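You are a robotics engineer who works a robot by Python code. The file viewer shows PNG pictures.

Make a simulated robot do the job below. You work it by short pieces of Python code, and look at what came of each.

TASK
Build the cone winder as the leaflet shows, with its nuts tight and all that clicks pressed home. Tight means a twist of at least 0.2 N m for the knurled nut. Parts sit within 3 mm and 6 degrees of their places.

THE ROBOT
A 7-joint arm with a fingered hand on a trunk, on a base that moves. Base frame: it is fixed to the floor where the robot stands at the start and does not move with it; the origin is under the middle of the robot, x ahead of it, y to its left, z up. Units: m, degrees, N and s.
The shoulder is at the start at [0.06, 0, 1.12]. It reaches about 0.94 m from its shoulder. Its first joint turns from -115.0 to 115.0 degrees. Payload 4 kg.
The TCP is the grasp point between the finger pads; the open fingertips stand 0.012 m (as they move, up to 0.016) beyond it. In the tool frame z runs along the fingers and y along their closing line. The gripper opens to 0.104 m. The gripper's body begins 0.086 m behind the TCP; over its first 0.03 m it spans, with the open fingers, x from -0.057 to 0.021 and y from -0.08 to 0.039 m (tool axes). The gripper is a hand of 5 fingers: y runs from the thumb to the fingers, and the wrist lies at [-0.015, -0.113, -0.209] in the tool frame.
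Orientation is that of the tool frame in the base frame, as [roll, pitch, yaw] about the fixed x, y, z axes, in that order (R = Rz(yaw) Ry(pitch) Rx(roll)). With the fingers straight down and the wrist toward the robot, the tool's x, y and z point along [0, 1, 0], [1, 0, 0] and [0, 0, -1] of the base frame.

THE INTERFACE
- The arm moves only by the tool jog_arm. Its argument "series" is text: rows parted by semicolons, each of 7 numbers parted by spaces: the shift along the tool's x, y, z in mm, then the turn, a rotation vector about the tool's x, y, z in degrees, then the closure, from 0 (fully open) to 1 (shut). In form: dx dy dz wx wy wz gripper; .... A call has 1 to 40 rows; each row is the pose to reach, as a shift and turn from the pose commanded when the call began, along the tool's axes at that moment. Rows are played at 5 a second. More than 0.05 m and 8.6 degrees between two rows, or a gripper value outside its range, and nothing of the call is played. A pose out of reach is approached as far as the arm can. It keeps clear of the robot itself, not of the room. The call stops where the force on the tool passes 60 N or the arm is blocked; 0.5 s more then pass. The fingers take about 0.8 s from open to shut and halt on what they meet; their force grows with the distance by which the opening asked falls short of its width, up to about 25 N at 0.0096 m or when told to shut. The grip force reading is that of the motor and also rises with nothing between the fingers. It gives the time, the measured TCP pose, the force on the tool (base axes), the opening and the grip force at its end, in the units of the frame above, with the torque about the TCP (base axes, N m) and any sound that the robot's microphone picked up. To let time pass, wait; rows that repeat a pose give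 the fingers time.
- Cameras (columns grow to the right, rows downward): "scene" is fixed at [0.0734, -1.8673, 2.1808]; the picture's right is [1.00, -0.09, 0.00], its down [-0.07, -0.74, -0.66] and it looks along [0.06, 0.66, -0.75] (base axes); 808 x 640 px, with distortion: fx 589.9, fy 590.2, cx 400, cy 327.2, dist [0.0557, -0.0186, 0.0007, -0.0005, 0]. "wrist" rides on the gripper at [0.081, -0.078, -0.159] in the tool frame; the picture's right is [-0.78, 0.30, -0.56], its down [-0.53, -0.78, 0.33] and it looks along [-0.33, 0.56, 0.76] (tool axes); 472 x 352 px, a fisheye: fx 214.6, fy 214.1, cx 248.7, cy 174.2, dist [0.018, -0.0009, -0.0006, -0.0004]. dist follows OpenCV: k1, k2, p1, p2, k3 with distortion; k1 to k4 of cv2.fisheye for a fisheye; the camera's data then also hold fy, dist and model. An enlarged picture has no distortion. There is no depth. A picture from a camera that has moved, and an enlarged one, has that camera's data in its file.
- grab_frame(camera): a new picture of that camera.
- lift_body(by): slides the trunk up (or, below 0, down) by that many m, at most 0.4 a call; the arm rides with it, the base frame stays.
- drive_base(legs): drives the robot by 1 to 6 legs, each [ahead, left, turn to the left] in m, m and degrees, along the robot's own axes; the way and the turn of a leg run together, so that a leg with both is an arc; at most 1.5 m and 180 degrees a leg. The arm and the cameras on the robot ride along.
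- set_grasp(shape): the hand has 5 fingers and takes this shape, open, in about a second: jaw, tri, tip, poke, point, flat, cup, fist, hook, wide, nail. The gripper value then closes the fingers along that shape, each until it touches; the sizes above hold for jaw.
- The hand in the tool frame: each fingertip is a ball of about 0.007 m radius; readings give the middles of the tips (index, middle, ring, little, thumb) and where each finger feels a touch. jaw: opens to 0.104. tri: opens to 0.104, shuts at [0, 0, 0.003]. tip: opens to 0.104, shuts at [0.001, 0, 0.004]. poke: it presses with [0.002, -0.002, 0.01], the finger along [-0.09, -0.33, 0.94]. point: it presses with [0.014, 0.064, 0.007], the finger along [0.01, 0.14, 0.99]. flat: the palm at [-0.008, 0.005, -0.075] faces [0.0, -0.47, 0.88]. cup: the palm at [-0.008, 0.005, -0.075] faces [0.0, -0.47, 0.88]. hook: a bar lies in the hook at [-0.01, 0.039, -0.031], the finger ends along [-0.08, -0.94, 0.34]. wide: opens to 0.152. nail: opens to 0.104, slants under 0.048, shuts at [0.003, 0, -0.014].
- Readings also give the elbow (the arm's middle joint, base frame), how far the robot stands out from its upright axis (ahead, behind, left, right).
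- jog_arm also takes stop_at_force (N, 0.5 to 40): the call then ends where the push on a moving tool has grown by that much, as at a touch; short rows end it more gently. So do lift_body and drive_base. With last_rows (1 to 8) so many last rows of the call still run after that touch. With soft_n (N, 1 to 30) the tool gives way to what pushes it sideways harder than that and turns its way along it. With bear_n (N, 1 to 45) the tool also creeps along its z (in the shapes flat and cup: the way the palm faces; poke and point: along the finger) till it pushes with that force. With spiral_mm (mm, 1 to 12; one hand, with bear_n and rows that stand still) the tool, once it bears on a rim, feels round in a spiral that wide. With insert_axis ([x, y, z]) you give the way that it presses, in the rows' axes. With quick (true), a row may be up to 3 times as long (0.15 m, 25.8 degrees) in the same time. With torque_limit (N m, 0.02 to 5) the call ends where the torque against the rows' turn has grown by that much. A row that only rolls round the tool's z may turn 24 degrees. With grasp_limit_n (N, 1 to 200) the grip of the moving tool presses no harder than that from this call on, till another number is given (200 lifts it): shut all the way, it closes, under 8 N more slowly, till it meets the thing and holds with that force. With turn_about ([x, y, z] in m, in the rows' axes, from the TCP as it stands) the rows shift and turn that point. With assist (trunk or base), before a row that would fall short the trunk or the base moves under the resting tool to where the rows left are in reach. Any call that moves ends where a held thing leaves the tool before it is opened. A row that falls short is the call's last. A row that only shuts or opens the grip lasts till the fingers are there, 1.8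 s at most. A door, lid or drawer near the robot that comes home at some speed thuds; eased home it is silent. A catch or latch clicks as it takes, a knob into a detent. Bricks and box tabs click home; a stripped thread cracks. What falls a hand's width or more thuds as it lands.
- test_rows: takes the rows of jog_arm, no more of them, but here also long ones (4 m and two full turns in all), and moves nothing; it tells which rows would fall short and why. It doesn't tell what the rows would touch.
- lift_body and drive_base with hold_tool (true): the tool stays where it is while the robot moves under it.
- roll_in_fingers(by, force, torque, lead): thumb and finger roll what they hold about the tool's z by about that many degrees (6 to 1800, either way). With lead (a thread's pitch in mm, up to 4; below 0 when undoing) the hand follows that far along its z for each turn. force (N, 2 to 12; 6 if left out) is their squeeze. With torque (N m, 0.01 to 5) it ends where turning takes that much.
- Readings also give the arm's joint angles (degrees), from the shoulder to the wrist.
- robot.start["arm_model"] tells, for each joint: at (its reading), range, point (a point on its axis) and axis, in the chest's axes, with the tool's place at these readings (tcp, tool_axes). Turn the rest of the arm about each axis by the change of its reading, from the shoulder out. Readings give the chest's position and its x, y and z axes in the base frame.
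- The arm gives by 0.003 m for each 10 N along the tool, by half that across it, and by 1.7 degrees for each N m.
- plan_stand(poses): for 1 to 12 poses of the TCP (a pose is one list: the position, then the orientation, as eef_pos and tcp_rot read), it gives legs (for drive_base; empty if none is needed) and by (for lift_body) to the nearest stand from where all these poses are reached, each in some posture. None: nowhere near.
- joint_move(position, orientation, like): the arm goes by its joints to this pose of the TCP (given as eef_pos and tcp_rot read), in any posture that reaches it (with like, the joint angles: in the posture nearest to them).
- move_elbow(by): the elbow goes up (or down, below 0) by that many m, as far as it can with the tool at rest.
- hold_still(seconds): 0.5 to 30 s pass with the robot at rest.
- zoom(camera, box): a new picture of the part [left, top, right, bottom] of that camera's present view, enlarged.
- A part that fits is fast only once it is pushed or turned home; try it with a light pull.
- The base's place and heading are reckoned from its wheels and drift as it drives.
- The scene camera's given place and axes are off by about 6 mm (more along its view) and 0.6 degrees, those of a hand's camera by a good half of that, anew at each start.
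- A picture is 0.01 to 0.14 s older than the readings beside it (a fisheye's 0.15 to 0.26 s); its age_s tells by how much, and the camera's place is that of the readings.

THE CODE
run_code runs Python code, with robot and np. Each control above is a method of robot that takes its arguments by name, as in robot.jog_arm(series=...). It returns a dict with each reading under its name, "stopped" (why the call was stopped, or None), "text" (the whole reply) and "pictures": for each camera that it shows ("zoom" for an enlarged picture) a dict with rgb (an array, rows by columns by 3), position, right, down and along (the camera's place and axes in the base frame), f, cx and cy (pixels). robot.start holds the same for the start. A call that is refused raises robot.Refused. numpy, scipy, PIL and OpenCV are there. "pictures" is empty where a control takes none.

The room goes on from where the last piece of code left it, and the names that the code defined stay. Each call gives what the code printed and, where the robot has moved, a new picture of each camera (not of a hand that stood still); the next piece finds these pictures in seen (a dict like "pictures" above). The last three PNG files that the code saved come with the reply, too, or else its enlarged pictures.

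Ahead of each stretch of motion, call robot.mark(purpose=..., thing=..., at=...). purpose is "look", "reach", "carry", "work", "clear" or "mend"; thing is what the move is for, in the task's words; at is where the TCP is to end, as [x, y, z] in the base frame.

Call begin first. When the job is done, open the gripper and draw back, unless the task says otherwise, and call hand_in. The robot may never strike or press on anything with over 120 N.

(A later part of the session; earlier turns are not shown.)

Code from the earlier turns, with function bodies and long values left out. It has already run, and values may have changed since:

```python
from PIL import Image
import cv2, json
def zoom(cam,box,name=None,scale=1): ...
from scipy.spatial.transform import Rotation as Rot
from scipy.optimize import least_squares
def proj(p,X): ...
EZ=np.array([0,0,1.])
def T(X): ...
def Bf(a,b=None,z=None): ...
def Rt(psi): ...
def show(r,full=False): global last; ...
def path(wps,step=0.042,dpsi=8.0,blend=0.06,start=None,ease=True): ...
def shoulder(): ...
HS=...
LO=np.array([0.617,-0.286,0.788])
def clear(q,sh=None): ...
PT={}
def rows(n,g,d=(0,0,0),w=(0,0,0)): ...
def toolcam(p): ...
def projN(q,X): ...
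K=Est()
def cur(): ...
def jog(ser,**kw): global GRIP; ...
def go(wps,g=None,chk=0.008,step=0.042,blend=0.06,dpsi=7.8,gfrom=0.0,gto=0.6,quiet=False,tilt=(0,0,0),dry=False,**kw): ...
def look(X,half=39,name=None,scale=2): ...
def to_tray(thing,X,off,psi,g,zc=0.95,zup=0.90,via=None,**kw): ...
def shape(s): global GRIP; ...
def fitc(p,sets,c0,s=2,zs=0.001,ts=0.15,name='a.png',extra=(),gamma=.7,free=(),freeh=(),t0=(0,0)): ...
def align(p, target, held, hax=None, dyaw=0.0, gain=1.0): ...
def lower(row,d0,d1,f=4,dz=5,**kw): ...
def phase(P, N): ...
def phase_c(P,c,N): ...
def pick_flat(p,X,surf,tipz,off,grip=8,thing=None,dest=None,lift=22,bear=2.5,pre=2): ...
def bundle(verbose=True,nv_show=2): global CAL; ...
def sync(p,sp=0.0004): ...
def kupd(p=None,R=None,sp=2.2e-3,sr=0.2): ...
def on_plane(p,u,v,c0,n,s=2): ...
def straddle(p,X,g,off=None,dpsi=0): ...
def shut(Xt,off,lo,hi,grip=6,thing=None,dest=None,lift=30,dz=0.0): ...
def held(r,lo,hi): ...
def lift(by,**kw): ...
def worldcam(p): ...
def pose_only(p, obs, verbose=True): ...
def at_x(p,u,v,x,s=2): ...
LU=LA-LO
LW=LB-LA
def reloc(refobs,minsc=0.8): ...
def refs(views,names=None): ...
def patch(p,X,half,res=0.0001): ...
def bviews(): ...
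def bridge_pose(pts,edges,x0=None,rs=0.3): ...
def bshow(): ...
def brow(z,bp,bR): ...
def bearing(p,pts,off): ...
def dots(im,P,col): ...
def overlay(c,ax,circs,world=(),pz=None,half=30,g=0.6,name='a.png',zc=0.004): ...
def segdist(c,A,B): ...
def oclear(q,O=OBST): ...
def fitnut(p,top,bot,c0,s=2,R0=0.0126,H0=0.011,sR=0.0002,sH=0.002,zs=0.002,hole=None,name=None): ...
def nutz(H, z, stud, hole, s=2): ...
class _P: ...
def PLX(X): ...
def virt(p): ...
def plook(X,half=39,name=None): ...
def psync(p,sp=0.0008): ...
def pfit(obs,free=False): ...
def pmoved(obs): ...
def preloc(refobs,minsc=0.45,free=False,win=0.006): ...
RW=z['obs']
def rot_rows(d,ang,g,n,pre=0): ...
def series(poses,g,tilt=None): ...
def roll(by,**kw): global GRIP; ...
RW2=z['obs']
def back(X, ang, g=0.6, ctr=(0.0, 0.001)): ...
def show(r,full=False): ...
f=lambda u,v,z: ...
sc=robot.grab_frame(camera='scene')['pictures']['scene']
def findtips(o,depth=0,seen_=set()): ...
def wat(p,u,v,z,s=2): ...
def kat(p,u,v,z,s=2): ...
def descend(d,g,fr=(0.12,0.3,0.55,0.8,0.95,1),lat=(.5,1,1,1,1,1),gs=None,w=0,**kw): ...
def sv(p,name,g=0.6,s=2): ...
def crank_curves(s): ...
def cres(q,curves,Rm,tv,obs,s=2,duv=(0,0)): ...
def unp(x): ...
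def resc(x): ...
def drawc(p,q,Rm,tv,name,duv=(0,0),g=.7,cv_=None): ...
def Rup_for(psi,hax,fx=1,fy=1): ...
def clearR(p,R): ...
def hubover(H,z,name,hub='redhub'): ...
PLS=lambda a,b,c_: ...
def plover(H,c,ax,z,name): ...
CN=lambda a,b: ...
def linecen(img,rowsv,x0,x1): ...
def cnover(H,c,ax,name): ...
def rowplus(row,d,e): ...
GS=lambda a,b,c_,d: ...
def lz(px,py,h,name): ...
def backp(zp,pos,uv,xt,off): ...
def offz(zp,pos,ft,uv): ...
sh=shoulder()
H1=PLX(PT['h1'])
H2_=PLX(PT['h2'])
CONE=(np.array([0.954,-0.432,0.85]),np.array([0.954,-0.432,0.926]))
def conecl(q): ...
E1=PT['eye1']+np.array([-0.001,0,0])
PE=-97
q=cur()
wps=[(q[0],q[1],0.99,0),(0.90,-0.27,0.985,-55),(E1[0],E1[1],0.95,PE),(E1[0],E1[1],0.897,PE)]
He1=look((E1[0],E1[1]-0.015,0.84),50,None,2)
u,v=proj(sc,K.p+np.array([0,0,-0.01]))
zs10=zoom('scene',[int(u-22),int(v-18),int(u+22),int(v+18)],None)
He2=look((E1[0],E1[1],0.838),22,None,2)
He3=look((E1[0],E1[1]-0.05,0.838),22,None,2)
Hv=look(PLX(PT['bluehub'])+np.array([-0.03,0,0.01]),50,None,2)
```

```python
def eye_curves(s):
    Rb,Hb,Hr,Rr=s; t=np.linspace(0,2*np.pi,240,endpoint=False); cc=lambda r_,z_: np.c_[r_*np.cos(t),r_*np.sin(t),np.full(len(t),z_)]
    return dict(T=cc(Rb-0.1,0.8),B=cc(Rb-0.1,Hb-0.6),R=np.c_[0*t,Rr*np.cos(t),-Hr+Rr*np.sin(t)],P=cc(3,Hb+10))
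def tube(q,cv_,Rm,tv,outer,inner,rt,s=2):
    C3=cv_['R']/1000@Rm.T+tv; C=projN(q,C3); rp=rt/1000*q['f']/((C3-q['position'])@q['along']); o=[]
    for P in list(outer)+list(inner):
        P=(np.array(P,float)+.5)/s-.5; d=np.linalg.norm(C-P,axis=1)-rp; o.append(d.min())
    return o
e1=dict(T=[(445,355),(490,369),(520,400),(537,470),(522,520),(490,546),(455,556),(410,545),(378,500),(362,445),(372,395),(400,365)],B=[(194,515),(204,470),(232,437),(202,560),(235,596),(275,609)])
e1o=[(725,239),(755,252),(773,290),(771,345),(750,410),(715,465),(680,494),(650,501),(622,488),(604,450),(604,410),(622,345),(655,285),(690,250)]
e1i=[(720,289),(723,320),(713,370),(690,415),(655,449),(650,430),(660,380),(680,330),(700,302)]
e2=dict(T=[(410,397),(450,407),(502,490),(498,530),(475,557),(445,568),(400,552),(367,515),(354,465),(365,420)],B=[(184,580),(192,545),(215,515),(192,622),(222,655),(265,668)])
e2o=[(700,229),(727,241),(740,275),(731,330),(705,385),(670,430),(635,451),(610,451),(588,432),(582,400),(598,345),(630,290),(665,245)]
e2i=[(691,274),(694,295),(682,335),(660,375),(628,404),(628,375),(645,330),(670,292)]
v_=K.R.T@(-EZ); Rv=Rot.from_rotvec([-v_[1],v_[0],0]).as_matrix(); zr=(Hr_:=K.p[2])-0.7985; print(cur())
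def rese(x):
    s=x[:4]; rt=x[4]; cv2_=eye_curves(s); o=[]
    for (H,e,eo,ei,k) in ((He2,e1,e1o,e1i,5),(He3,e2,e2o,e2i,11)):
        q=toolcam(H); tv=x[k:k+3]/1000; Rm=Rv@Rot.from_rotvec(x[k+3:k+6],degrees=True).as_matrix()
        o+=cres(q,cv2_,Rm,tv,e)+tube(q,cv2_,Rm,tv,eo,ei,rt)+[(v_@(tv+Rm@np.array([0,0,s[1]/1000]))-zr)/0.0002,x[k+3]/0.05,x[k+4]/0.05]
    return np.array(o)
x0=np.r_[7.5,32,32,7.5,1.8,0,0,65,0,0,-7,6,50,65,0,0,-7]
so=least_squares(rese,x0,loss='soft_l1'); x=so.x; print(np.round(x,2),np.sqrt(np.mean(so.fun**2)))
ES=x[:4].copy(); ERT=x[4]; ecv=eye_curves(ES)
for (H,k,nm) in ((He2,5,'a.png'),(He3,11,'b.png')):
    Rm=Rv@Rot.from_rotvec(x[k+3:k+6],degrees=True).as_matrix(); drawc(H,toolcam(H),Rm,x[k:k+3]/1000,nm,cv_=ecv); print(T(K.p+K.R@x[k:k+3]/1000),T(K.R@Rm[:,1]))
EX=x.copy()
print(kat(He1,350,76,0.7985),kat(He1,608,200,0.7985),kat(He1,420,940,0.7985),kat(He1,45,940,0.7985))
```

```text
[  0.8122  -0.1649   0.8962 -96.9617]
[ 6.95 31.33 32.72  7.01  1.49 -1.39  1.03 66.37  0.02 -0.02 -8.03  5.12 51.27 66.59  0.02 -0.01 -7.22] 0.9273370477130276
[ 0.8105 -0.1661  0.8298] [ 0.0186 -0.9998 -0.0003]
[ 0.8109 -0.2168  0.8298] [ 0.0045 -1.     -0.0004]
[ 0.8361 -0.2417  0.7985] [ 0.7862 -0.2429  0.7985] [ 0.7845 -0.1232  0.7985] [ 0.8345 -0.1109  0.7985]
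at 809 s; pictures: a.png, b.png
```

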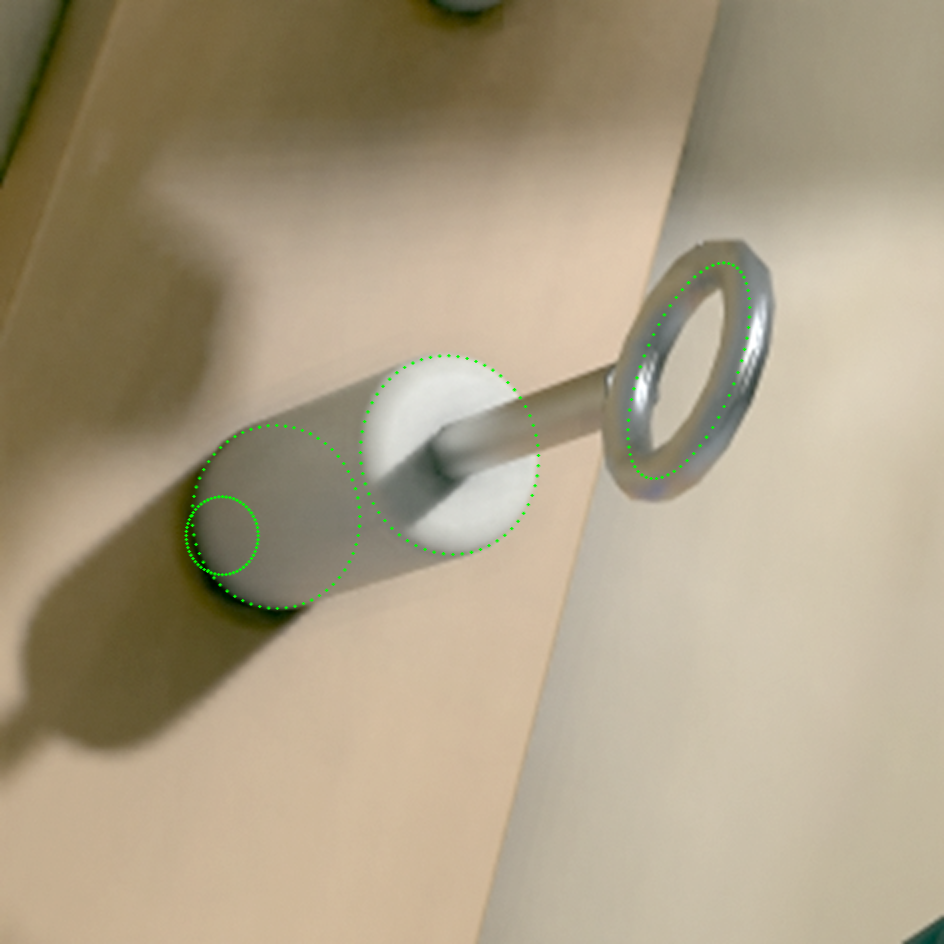

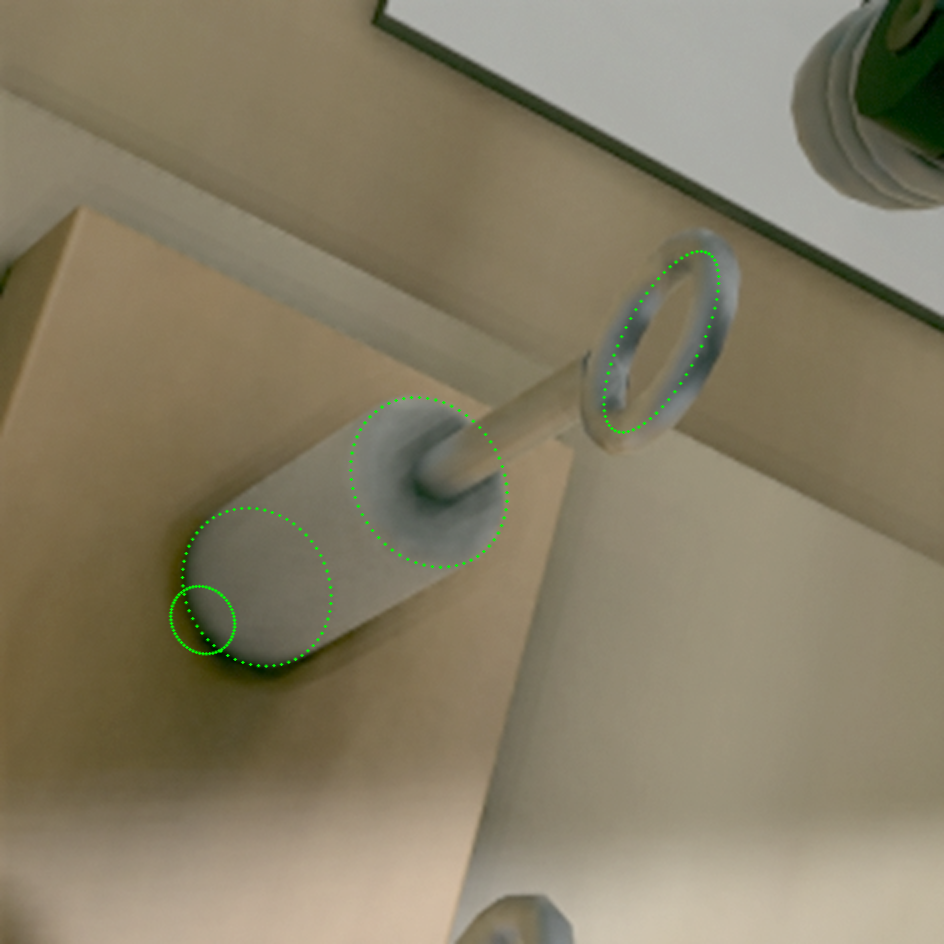

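```python
r=descend((-1.0,1.2,70.0),0.76,fr=(0.02,0.05,0.1,0.22,0.42,0.65,0.85,0.96,1),lat=(.5,1,1,1,1,1,1,1,1),gs=[0.28,0.55,0.76,0.76,0.76,0.76,0.76,0.76,0.76])
def eyeover(H,Rm,tv,name): drawc(H,toolcam(H),Rm,tv,name,cv_=ecv)
v_=K.R.T@(-EZ); Rv=Rot.from_rotvec([-v_[1],v_[0],0]).as_matrix(); Re=Rv@Rot.from_rotvec([0,0,-8],degrees=True).as_matrix()
He4=look(T(K.p+K.R@np.array([0,0,-0.004])),36,None,2); eyeover(He4,Re,np.array([-0.0004,-0.0002,-0.0036]),'a.png'); sv(He4,'b.png',0.7)
He5=look(T(K.p+K.R@np.array([0,0.03,-0.025])),50,None,2); sv(He5,'c.png',0.7)
```

```text
t 811.5 T [ 0.8114 -0.1674  0.8269] psi -97.0 zax [-0.002 -0.003] F [0.3 0.4 0.2] M [0.01 0.02 0.  ] op 0.0244 gf 0.0 stop None
   est [  0.811   -0.1666   0.8264 -96.9669] innov mm [ 0.5 -1.1  0.7]
    [[0.0083, 0.0199, 0.0037], [-0.0087, 0.0207, 0.0042], [-0.0251, -0.007, -0.0555], [-0.0367, -0.0083, -0.0614], [-0.0004, -0.0205, 0.0037]] None
at 811 s; pictures: scene, wrist, a.png, b.png, c.png
```

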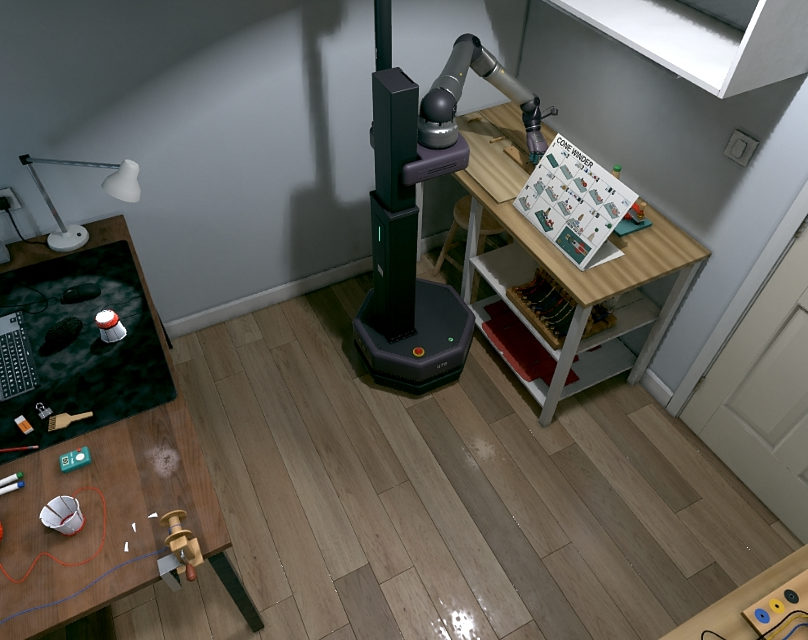

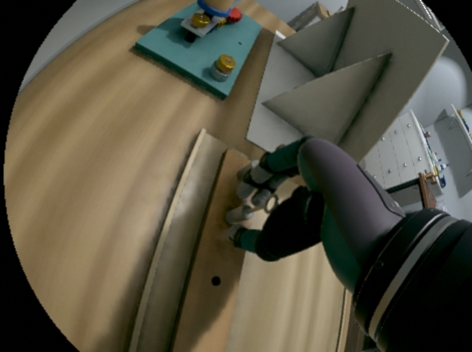

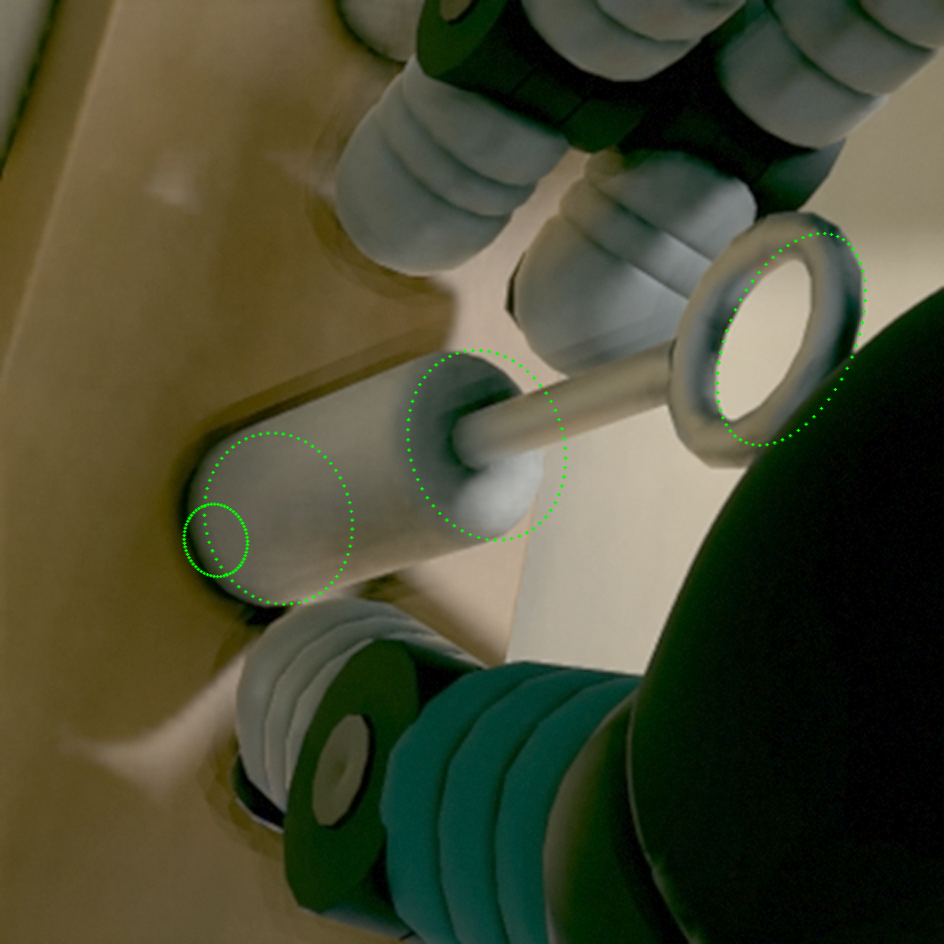

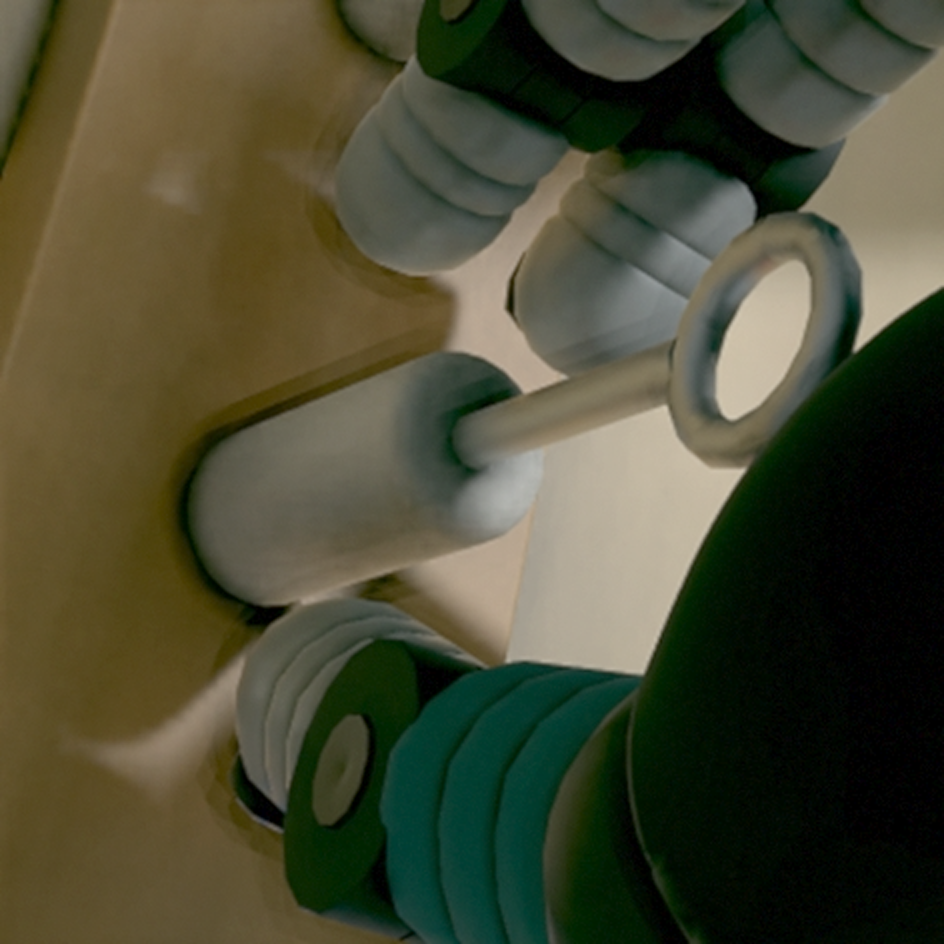

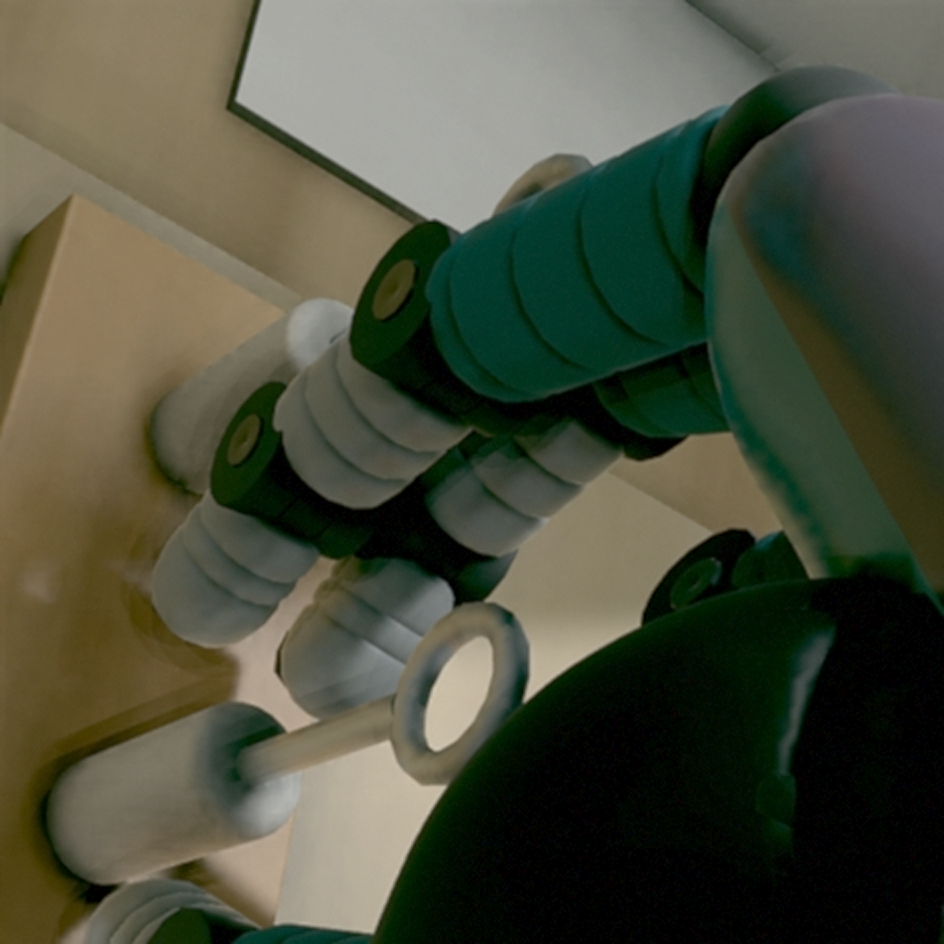

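```python
def fite(H,e,eo,ei,t0,w0=(0,0,-8),zs=3.,ts=20.,name='a.png',R0=np.eye(3)):
    q=toolcam(H)
    def f(x):
        Rm=R0@Rot.from_rotvec(x[3:],degrees=True).as_matrix(); tv=x[:3]/1000
        return np.array(cres(q,ecv,Rm,tv,e)+tube(q,ecv,Rm,tv,eo,ei,ERT)+[(x[2]-t0[2])/zs,(x[3]-w0[0])/ts,(x[4]-w0[1])/ts])
    so=least_squares(f,np.r_[t0,w0],loss='soft_l1'); x=so.x; Rm=R0@Rot.from_rotvec(x[3:],degrees=True).as_matrix(); tv=x[:3]/1000
    sd=np.sqrt(np.diag(np.linalg.inv(so.jac.T@so.jac)))
    print('top',np.round(x[:3],2),'rot',np.round(x[3:],2),'sd',np.round(sd,2),'rms %.2f'%np.sqrt(np.mean(so.fun**2)),'axis',np.round(Rm[:,2],3))
    if name: eyeover(H,Rm,tv,name)
    return tv,Rm
e4=dict(T=[(450,351),(485,361),(517,390),(543,460),(537,505),(518,530),(490,543),(393,430)],B=[(188,515),(196,470),(220,440),(198,560),(228,594),(265,606)])
e4o=[(795,212),(830,222),(856,255),(862,300),(853,350),(735,468),(700,458),(675,425),(668,385),(680,320),(710,265),(755,225)]
e4i=[(795,259),(811,280),(811,320),(795,365),(765,402),(735,421),(717,400),(718,355),(737,310),(765,275)]
tv,Rm=fite(He4,e4,e4o,e4i,(-0.4,-0.2,-2.5),ts=0.1,R0=Rv)
```

```text
top [ 0.29 -0.35 -1.92] rot [ 0.1  -0.04 -7.87] sd [0.25 0.24 0.43 0.11 0.09 0.64] rms 0.98 axis [ 0.001 -0.006  1.   ]
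at 811 s; pictures: a.png
```

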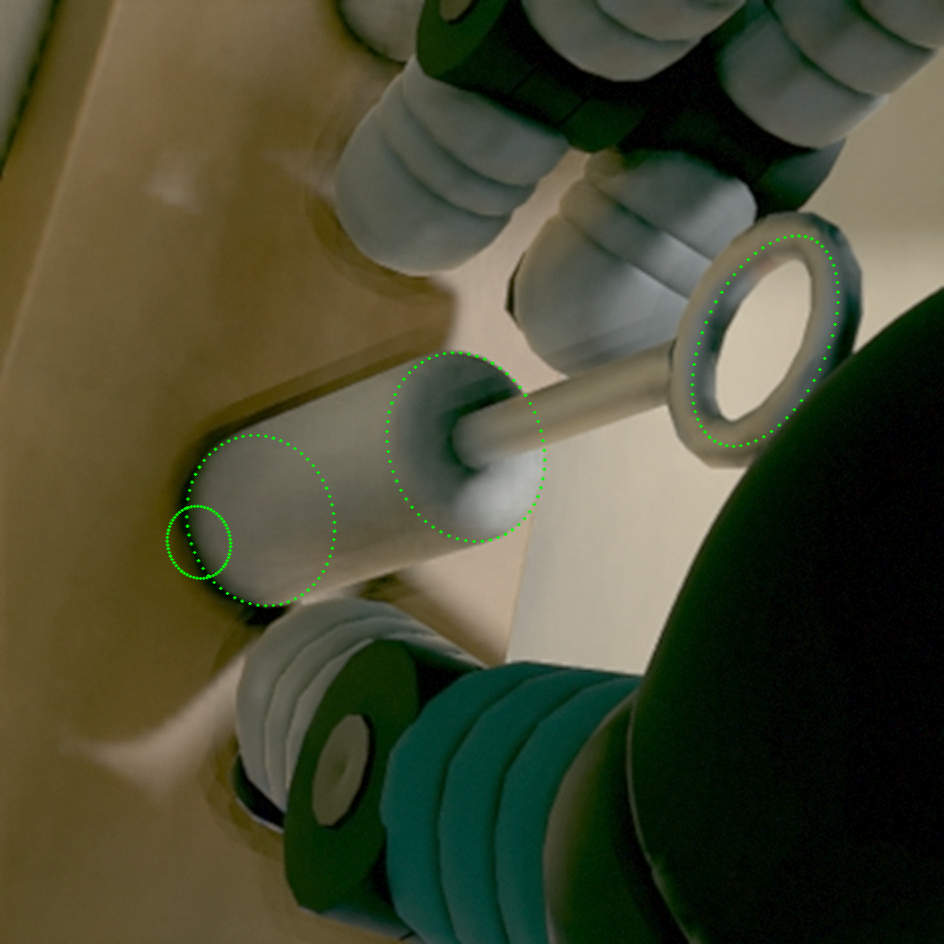

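```python
r=jog('0.3 -0.3 1.5 0 0 0 0.8; '+rows(2,1.0,(0.3,-0.3,1.5)),grasp_limit_n=7); print(r['fingertips'],r.get('touch'))
if held(r,0.006,0.018):
    robot.mark(purpose='carry',thing='eyelet',at=Bf(H1[0],H1[1],0.823).tolist())
    r=jog('; '.join('0 0 %.1f 0 0 0 1'%-d for d in (3,9,17,28,38,42))); print(r['fingertips'],r.get('touch'))
He6=look(T(K.p+K.R@np.array([0,0,-0.002])),36,None,2); sv(He6,'a.png',0.7)
```

```text
t 813.2 T [ 0.8118 -0.1661  0.8268] psi -97.0 zax [-0.002 -0.003] F [ 0.2 -0.1 -0.5] M [0.01 0.01 0.  ] op 0.0066 gf 5.7 stop None
   est [  0.8115  -0.1664   0.8253 -96.9428] innov mm [0.3 0.3 1.8]
[[0.0087, 0.0082, 0.0038], [-0.0095, 0.0093, 0.0028], [-0.0245, -0.0064, -0.0599], [-0.036, -0.0077, -0.0657], [0.0, -0.0124, 0.0027]] [[0.0058, 0.005, 0.0044], [-0.005, 0.0062, 0.0034], None, None, [0.0004, -0.006, 0.0033]]
t 815.2 T [ 0.8106 -0.1659  0.8705] psi -97.0 zax [-0.002 -0.003] F [-0.1  0.3  0.4] M [ 0.01 -0.02  0.04] op 0.0061 gf 6.9 stop None
   est [  0.8115  -0.1661   0.8678 -96.9515] innov mm [-1.1  0.2  3.2]
[[0.0087, 0.0082, 0.0038], [-0.0081, 0.01, 0.0029], [-0.0253, -0.0041, -0.0659], [-0.0373, -0.0062, -0.0708], [0.0, -0.0124, 0.0027]] [[0.0048, 0.005, 0.0042], [-0.0045, 0.0057, 0.003], None, None, [-0.0003, -0.0062, 0.0029]]
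at 815 s; pictures: scene, wrist, a.png
```

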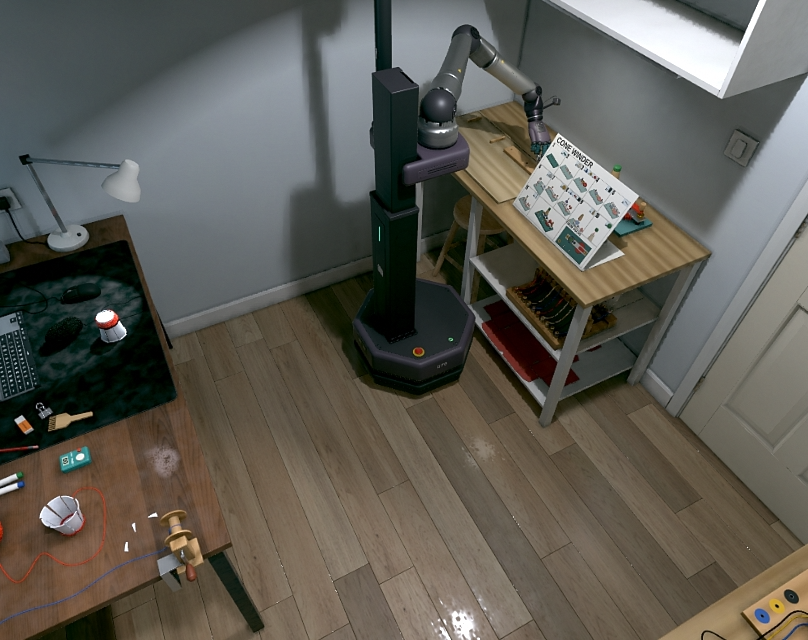

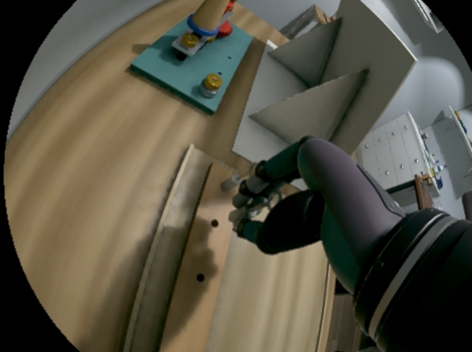

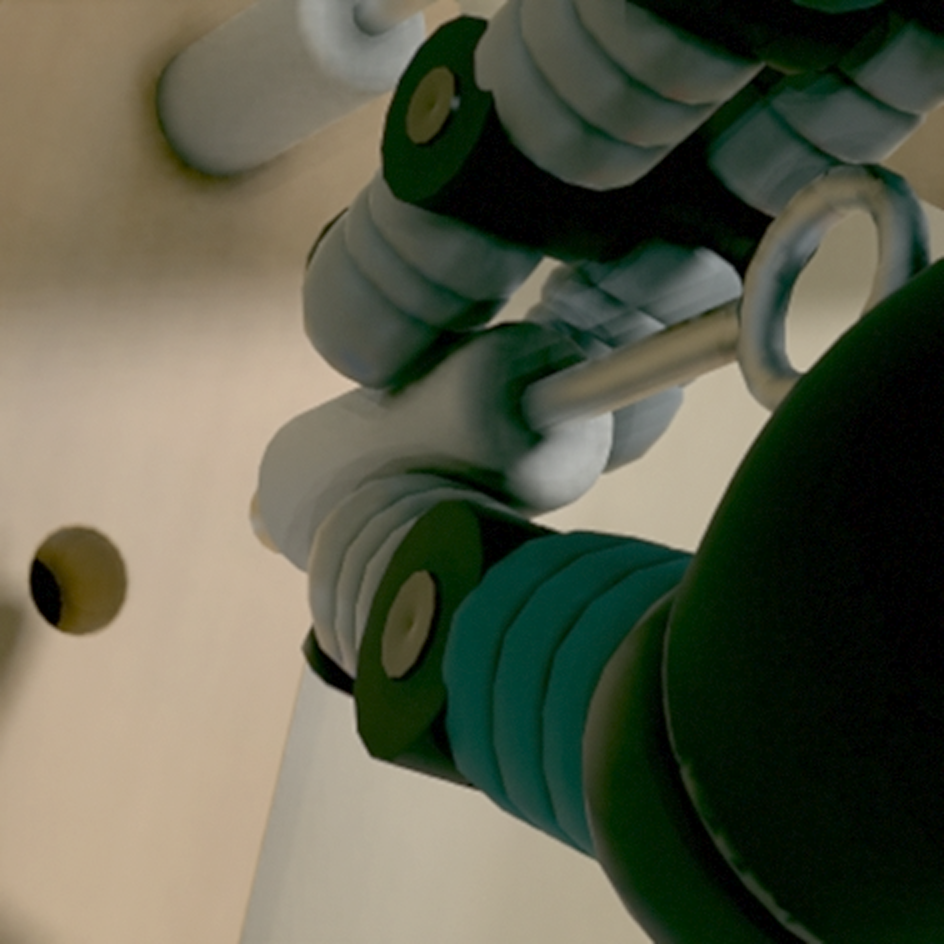

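```python
e6=dict(T=[(520,321),(560,335),(612,425),(606,470),(585,497),(555,511),(465,390),(478,345)],B=[(259,485),(266,450),(290,421),(266,525),(290,560)])
e6o=[(860,164),(895,174),(921,205),(929,250),(820,175),(775,220),(748,275),(738,330),(745,380),(765,405)]
e6i=[(858,209),(876,230),(878,265),(866,305),(830,226),(800,275),(786,320),(788,358)]
tv,Rm=fite(He6,e6,e6o,e6i,(0,0.3,-3.4),zs=1.0)
def peglen(H,tv,Rm,pts,rp=2.8):
    q=toolcam(H); t=np.linspace(0,2*np.pi,240,endpoint=False); best=[]
    for L in np.arange(4,12.1,0.5):
        C=dict(P=np.c_[rp*np.cos(t),rp*np.sin(t),np.full(240,ES[1]+L)]); best.append((round(float(np.mean(cres(q,C,Rm,tv,dict(P=pts)))),1),L))
    return best
print(peglen(He6,tv,Rm,[(250,512),(255,533),(268,548)]))
hz=plook(PT['h1'],20); sv(hz,'b.png',0.7)
```

```text
top [-1.81  1.99 -3.52] rot [  1.46  -1.17 -10.06] sd [0.39 0.4  0.72 0.27 0.21 1.06] rms 0.99 axis [-0.023 -0.024  0.999]
[(12.8, np.float64(4.0)), (11.3, np.float64(4.5)), (9.8, np.float64(5.0)), (8.3, np.float64(5.5)), (6.8, np.float64(6.0)), (5.3, np.float64(6.5)), (3.9, np.float64(7.0)), (2.4, np.float64(7.5)), (1.0, np.float64(8.0)), (-0.4, np.float64(8.5)), (-1.7, np.float64(9.0)), (-3.0, np.float64(9.5)), (-4.3, np.float64(10.0)), (-5.4, np.float64(10.5)), (-6.5, np.float64(11.0)), (-7.4, np.float64(11.5)), (-8.1, np.float64(12.0))]
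at 815 s; pictures: a.png, b.png
```

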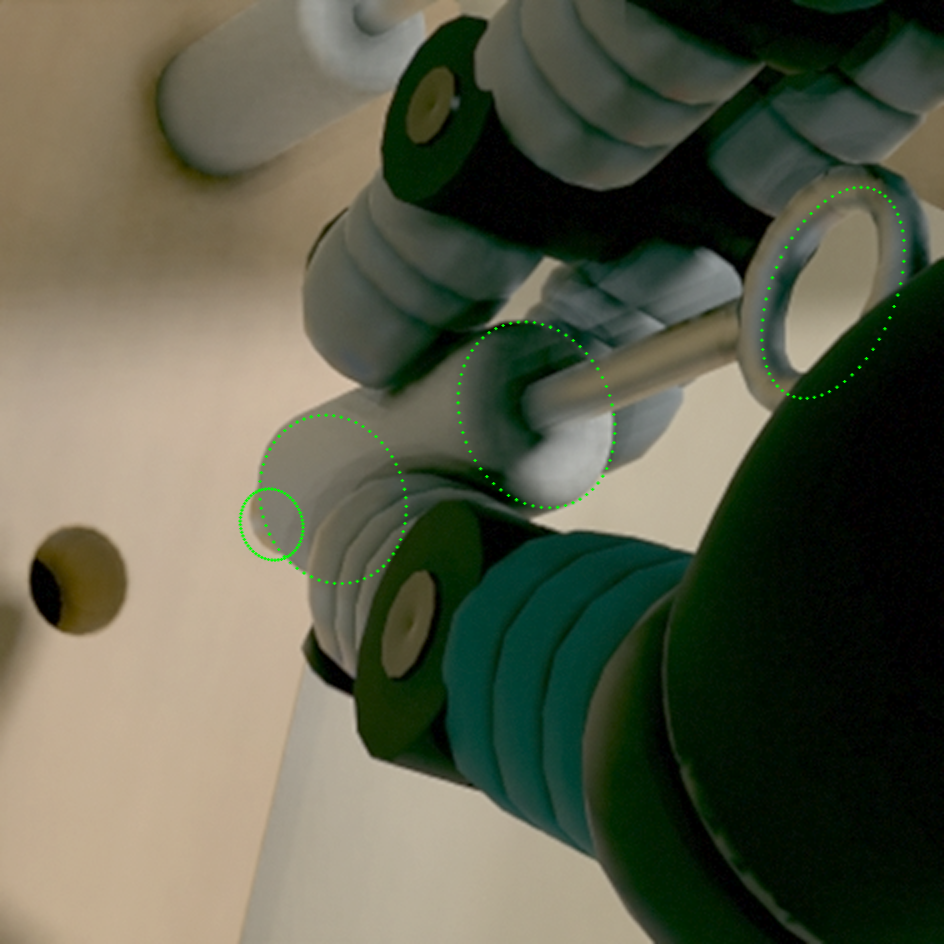

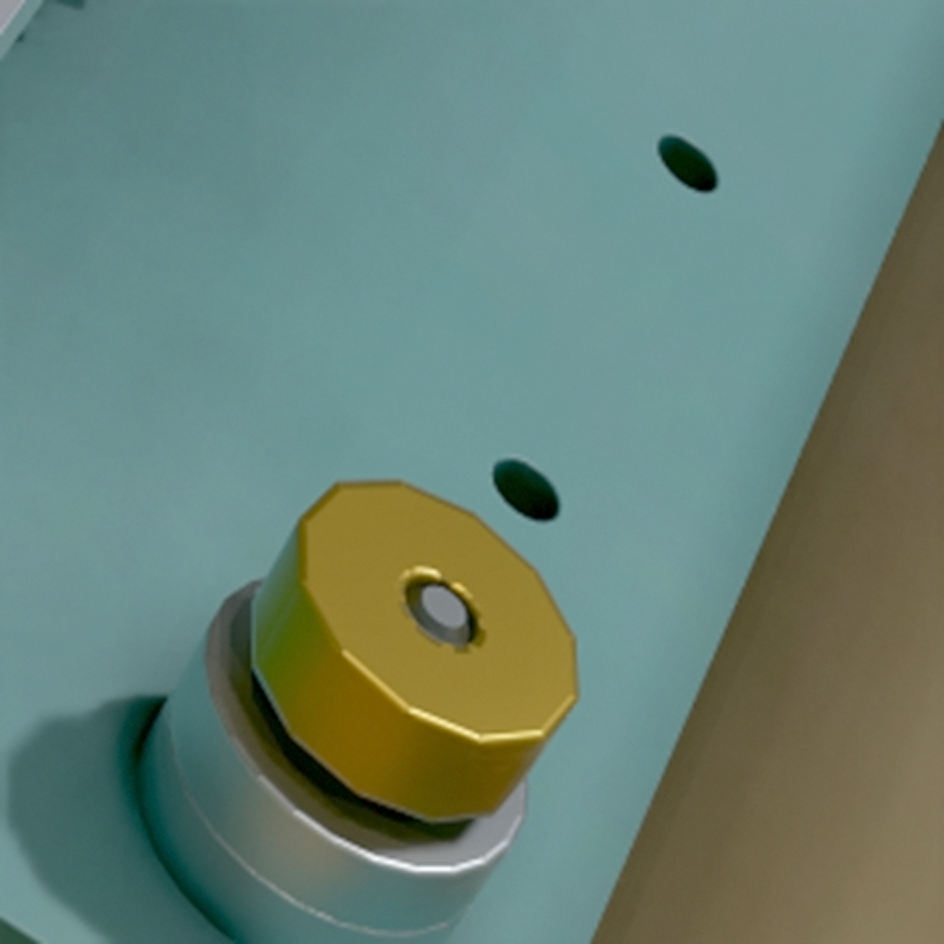

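```python
def tipover(H,ft,name):
    im=cv2.resize((255*(H['rgb']/255.)**0.7).astype(np.uint8),None,fx=2,fy=2,interpolation=cv2.INTER_CUBIC); q_=toolcam(H)
    for f_ in np.array(ft)[[0,1,4]]:
        c_=projN(q_,f_)*2; rp=0.007*q_['f']/((f_-q_['position'])@q_['along'])*2; cv2.circle(im,tuple(np.round(c_).astype(int).tolist()),int(rp),(255,0,0),1,cv2.LINE_AA)
    Image.fromarray(im).save(name)
He7=look(T(K.p+K.R@np.array([0,0,-0.008])),36,None,2)
tipover(He7,last['fingertips'],'a.png')
tipover(He4,[[0.0083, 0.0199, 0.0037], [-0.0087, 0.0207, 0.0042], [-0.0251, -0.007, -0.0555], [-0.0367, -0.0083, -0.0614], [-0.0004, -0.0205, 0.0037]],'b.png')
print(toolcam(He7)['position'],toolcam(He6)['position'],toolcam(He4)['position'])
```

```text
[ 0.0823 -0.08   -0.1602] [ 0.0823 -0.08   -0.1602] [ 0.0823 -0.08   -0.1602]
at 815 s; pictures: a.png, b.png
```

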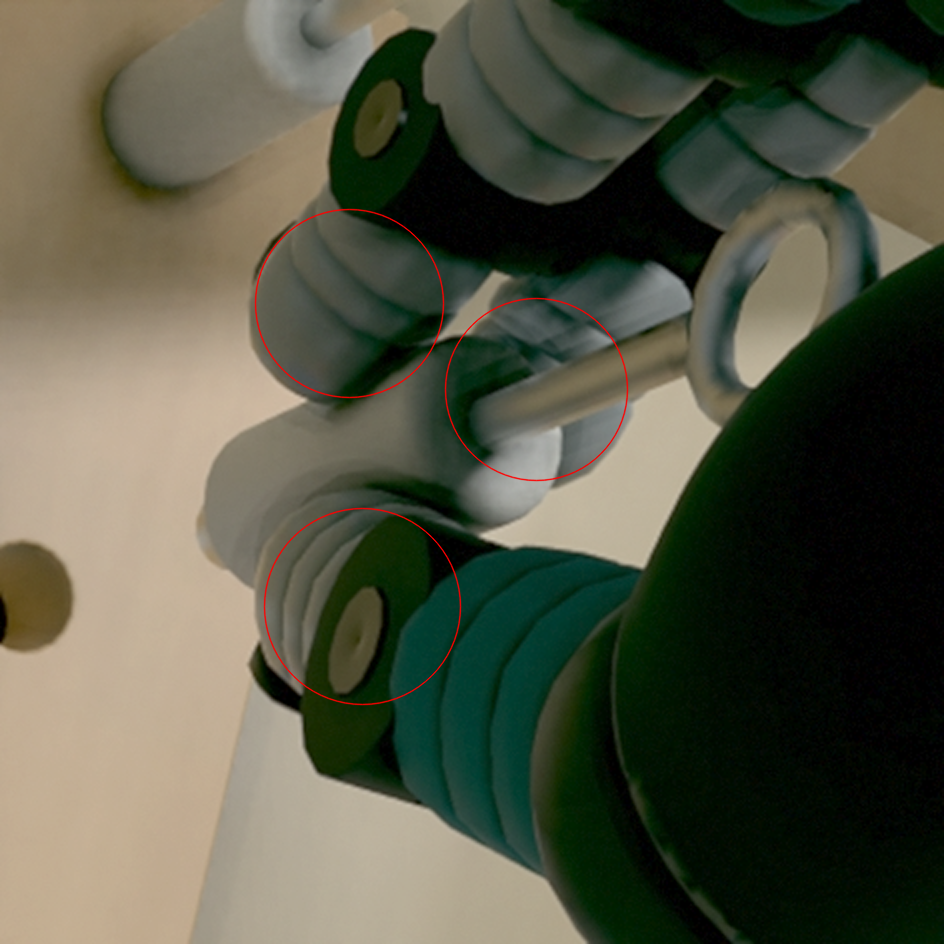

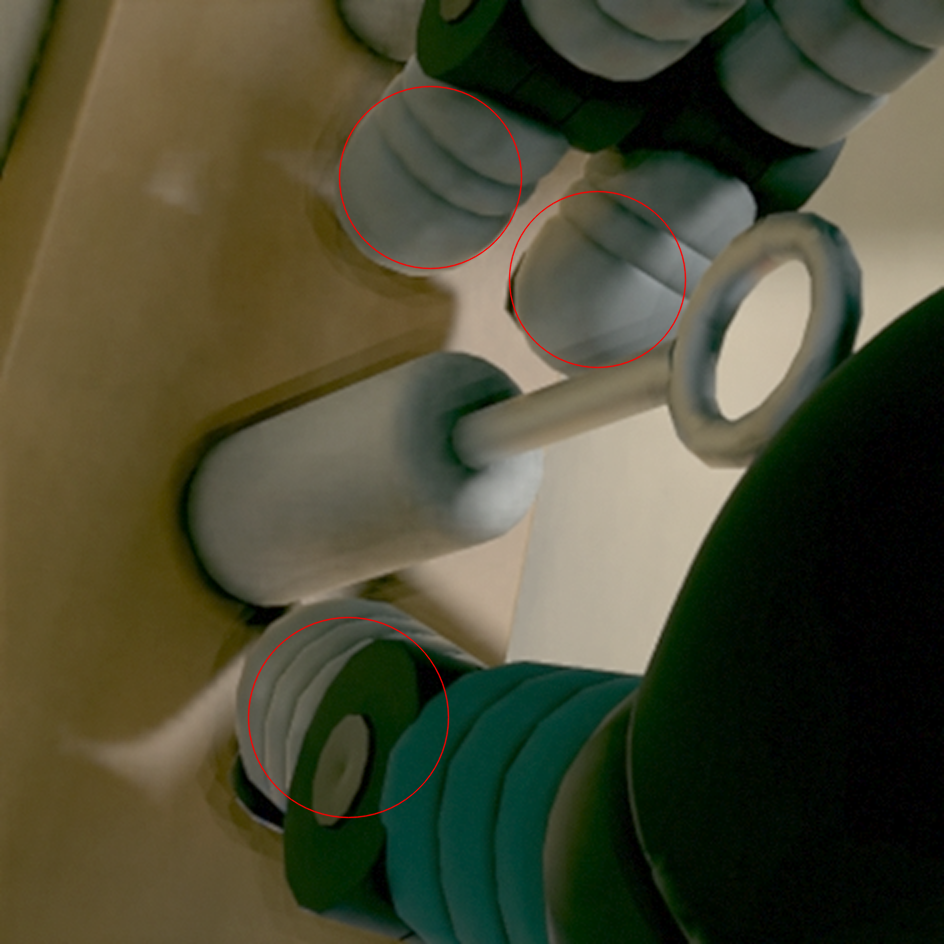

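```python
tv,Rm=fite(He6,e6,e6o,e6i,(0,0.3,-4.6),zs=0.3,name=None)
EP=tv+Rm@np.array([0,0,(ES[1]+8.3)/1000]); print(EP*1000)
wv=Rot.from_matrix(Rm).as_rotvec(degrees=True); psE=-90.45+wv[2]; tl=(-wv[0],-wv[1],0)
R_=Rt(psE)@Rot.from_rotvec(tl,degrees=True).as_matrix(); print(T(R_@Rm[:,2]),T(R_@Rm[:,1]))
pe=T(Bf(H1)+EZ*0.007-R_@EP); print(pe,psE,clearR(Bf(pe),R_))
q=cur(); wps=[(q[0]+0.002,q[1],0.905,q[3]),(0.885,-0.20,0.92,psE),(0.89,-0.30,0.915,psE),(pe[0],pe[1],0.90,psE),(pe[0],pe[1],pe[2],psE)]
go(wps,tilt=tl,dry=True,step=0.032,blend=0.04); P=path(wps,step=0.032,blend=0.04); print(np.round(P,3)); print(min(min(conecl(p)) for p in P))
print([ (k,[o[1] for o in v]) for k,v in [('RW',RW),('RW2',RW2)]])
```

```text
top [-1.27  1.44 -4.53] rot [  1.17  -1.4  -10.34] sd [0.17 0.18 0.3  0.19 0.14 1.08] rms 1.03 axis [-0.026 -0.018  0.999]
[-2.3041  0.7205 35.0863]
[-0.0021 -0.0019 -1.    ] [-0.0079 -1.      0.002 ]
[ 0.8841 -0.4105  0.8362] -100.78598867357196 [0.179 0.128 0.102 0.152 0.089 0.075 0.07  0.179]
rows 14 min leaf/back/left/cup/reach [0.043 0.069 0.395 0.084 0.083] [13  6  0  6 13]
every row is in reach
fingertips at the last pose, as now bent (base frame): [[0.984, -0.064, 0.832], [0.967, -0.069, 0.832], [0.946, -0.058, 0.901], [0.933, -0.058, 0.905], [0.971, -0.046, 0.832]]
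[[   0.812   -0.166    0.881  -97.025]
 [   0.822   -0.171    0.902  -97.507]
 [   0.848   -0.183    0.912  -98.83 ]
 [   0.872   -0.199    0.917 -100.068]
 [   0.885   -0.226    0.918 -100.717]
 [   0.888   -0.255    0.917 -100.786]
 [   0.889   -0.285    0.915 -100.786]
 [   0.889   -0.315    0.913 -100.786]
 [   0.888   -0.344    0.909 -100.786]
 [   0.886   -0.374    0.905 -100.786]
 [   0.885   -0.401    0.893 -100.786]
 [   0.884   -0.41     0.866 -100.786]
 [   0.884   -0.41     0.845 -100.786]
 [   0.884   -0.41     0.836 -100.786]]
0.031
[('RW', ['cBL', 'sL_t', 'h1', 'h2', 'cBR', 'cFR', 'yel_t']), ('RW2', ['cBR', 'yel_t', 'redhub', 'h2'])]
at 815 s; pictures: scene, wrist
```

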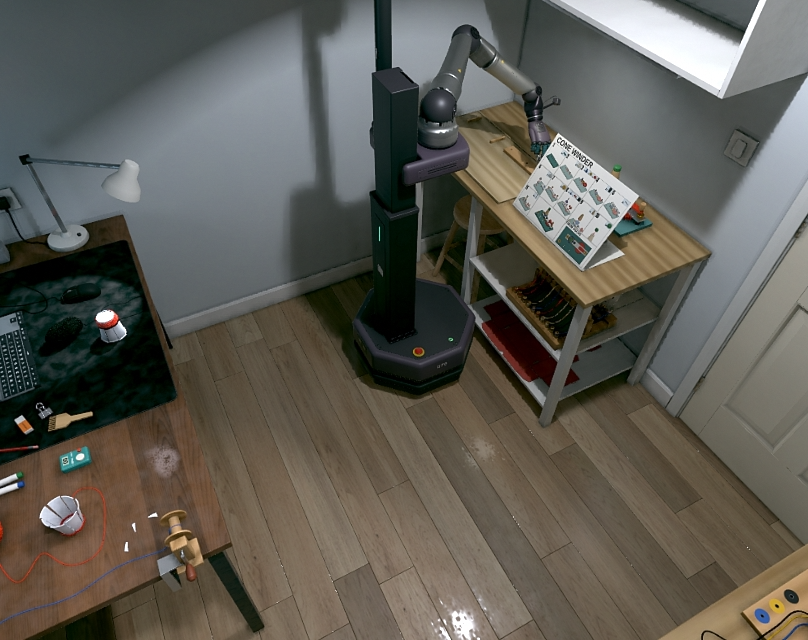

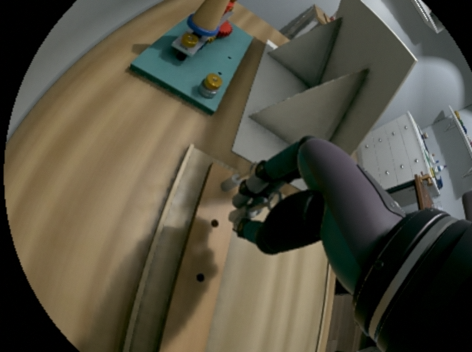

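```python
r=go(wps,tilt=tl,step=0.032,blend=0.04); print(r['fingertips'],r.get('touch'))
He8=look(T(K.p+K.R@np.array([0,0,0.012])),40,None,2); eyeover(He8,Rm,tv,'a.png'); sv(He8,'b.png',0.7)
for n in ['cBL','cFL','cBR','cFR','ten_t','sL_t','sR_t','h1','h2']: print(n,np.round(proj(look.w,Bf(PLX(PT[n])))))
```

```text
rows 14 min leaf/back/left/cup/reach [0.043 0.069 0.395 0.084 0.083] [13  6  0  6 13]
t 818.4 T [ 0.883  -0.411   0.8356] psi -100.7 zax [ 0.025 -0.019] F [0.4 0.7 0.6] M [-0.02 -0.    0.01] op 0.0061 gf 6.9 stop None
   est [   0.8839   -0.4106    0.8361 -100.7785] innov mm [-1.1 -0.5 -0.6]
   q [-15.0, 86.9, -47.7, 58.8, 14.9, 49.2, 96.6] elbow [ 0.6363 -0.1311  1.236 ] ideal [ 0.6433 -0.2636  1.2909] armclear 0.036
[[0.0087, 0.0082, 0.0038], [-0.0089, 0.0089, 0.0034], [-0.0253, -0.0041, -0.0659], [-0.0373, -0.0062, -0.0708], [0.0008, -0.0121, 0.0028]] [[0.0048, 0.005, 0.0044], [-0.0061, 0.0048, 0.0025], None, None, [0.0001, -0.0063, 0.0037]]
cBL [ 77. 269.]
cFL [233. 308.]
cBR [183.  55.]
cFR [265. 101.]
ten_t [227. 280.]
sL_t [165. 208.]
sR_t [225.  58.]
h1 [227. 222.]
h2 [237. 173.]
at 818 s; pictures: scene, wrist, a.png, b.png
```

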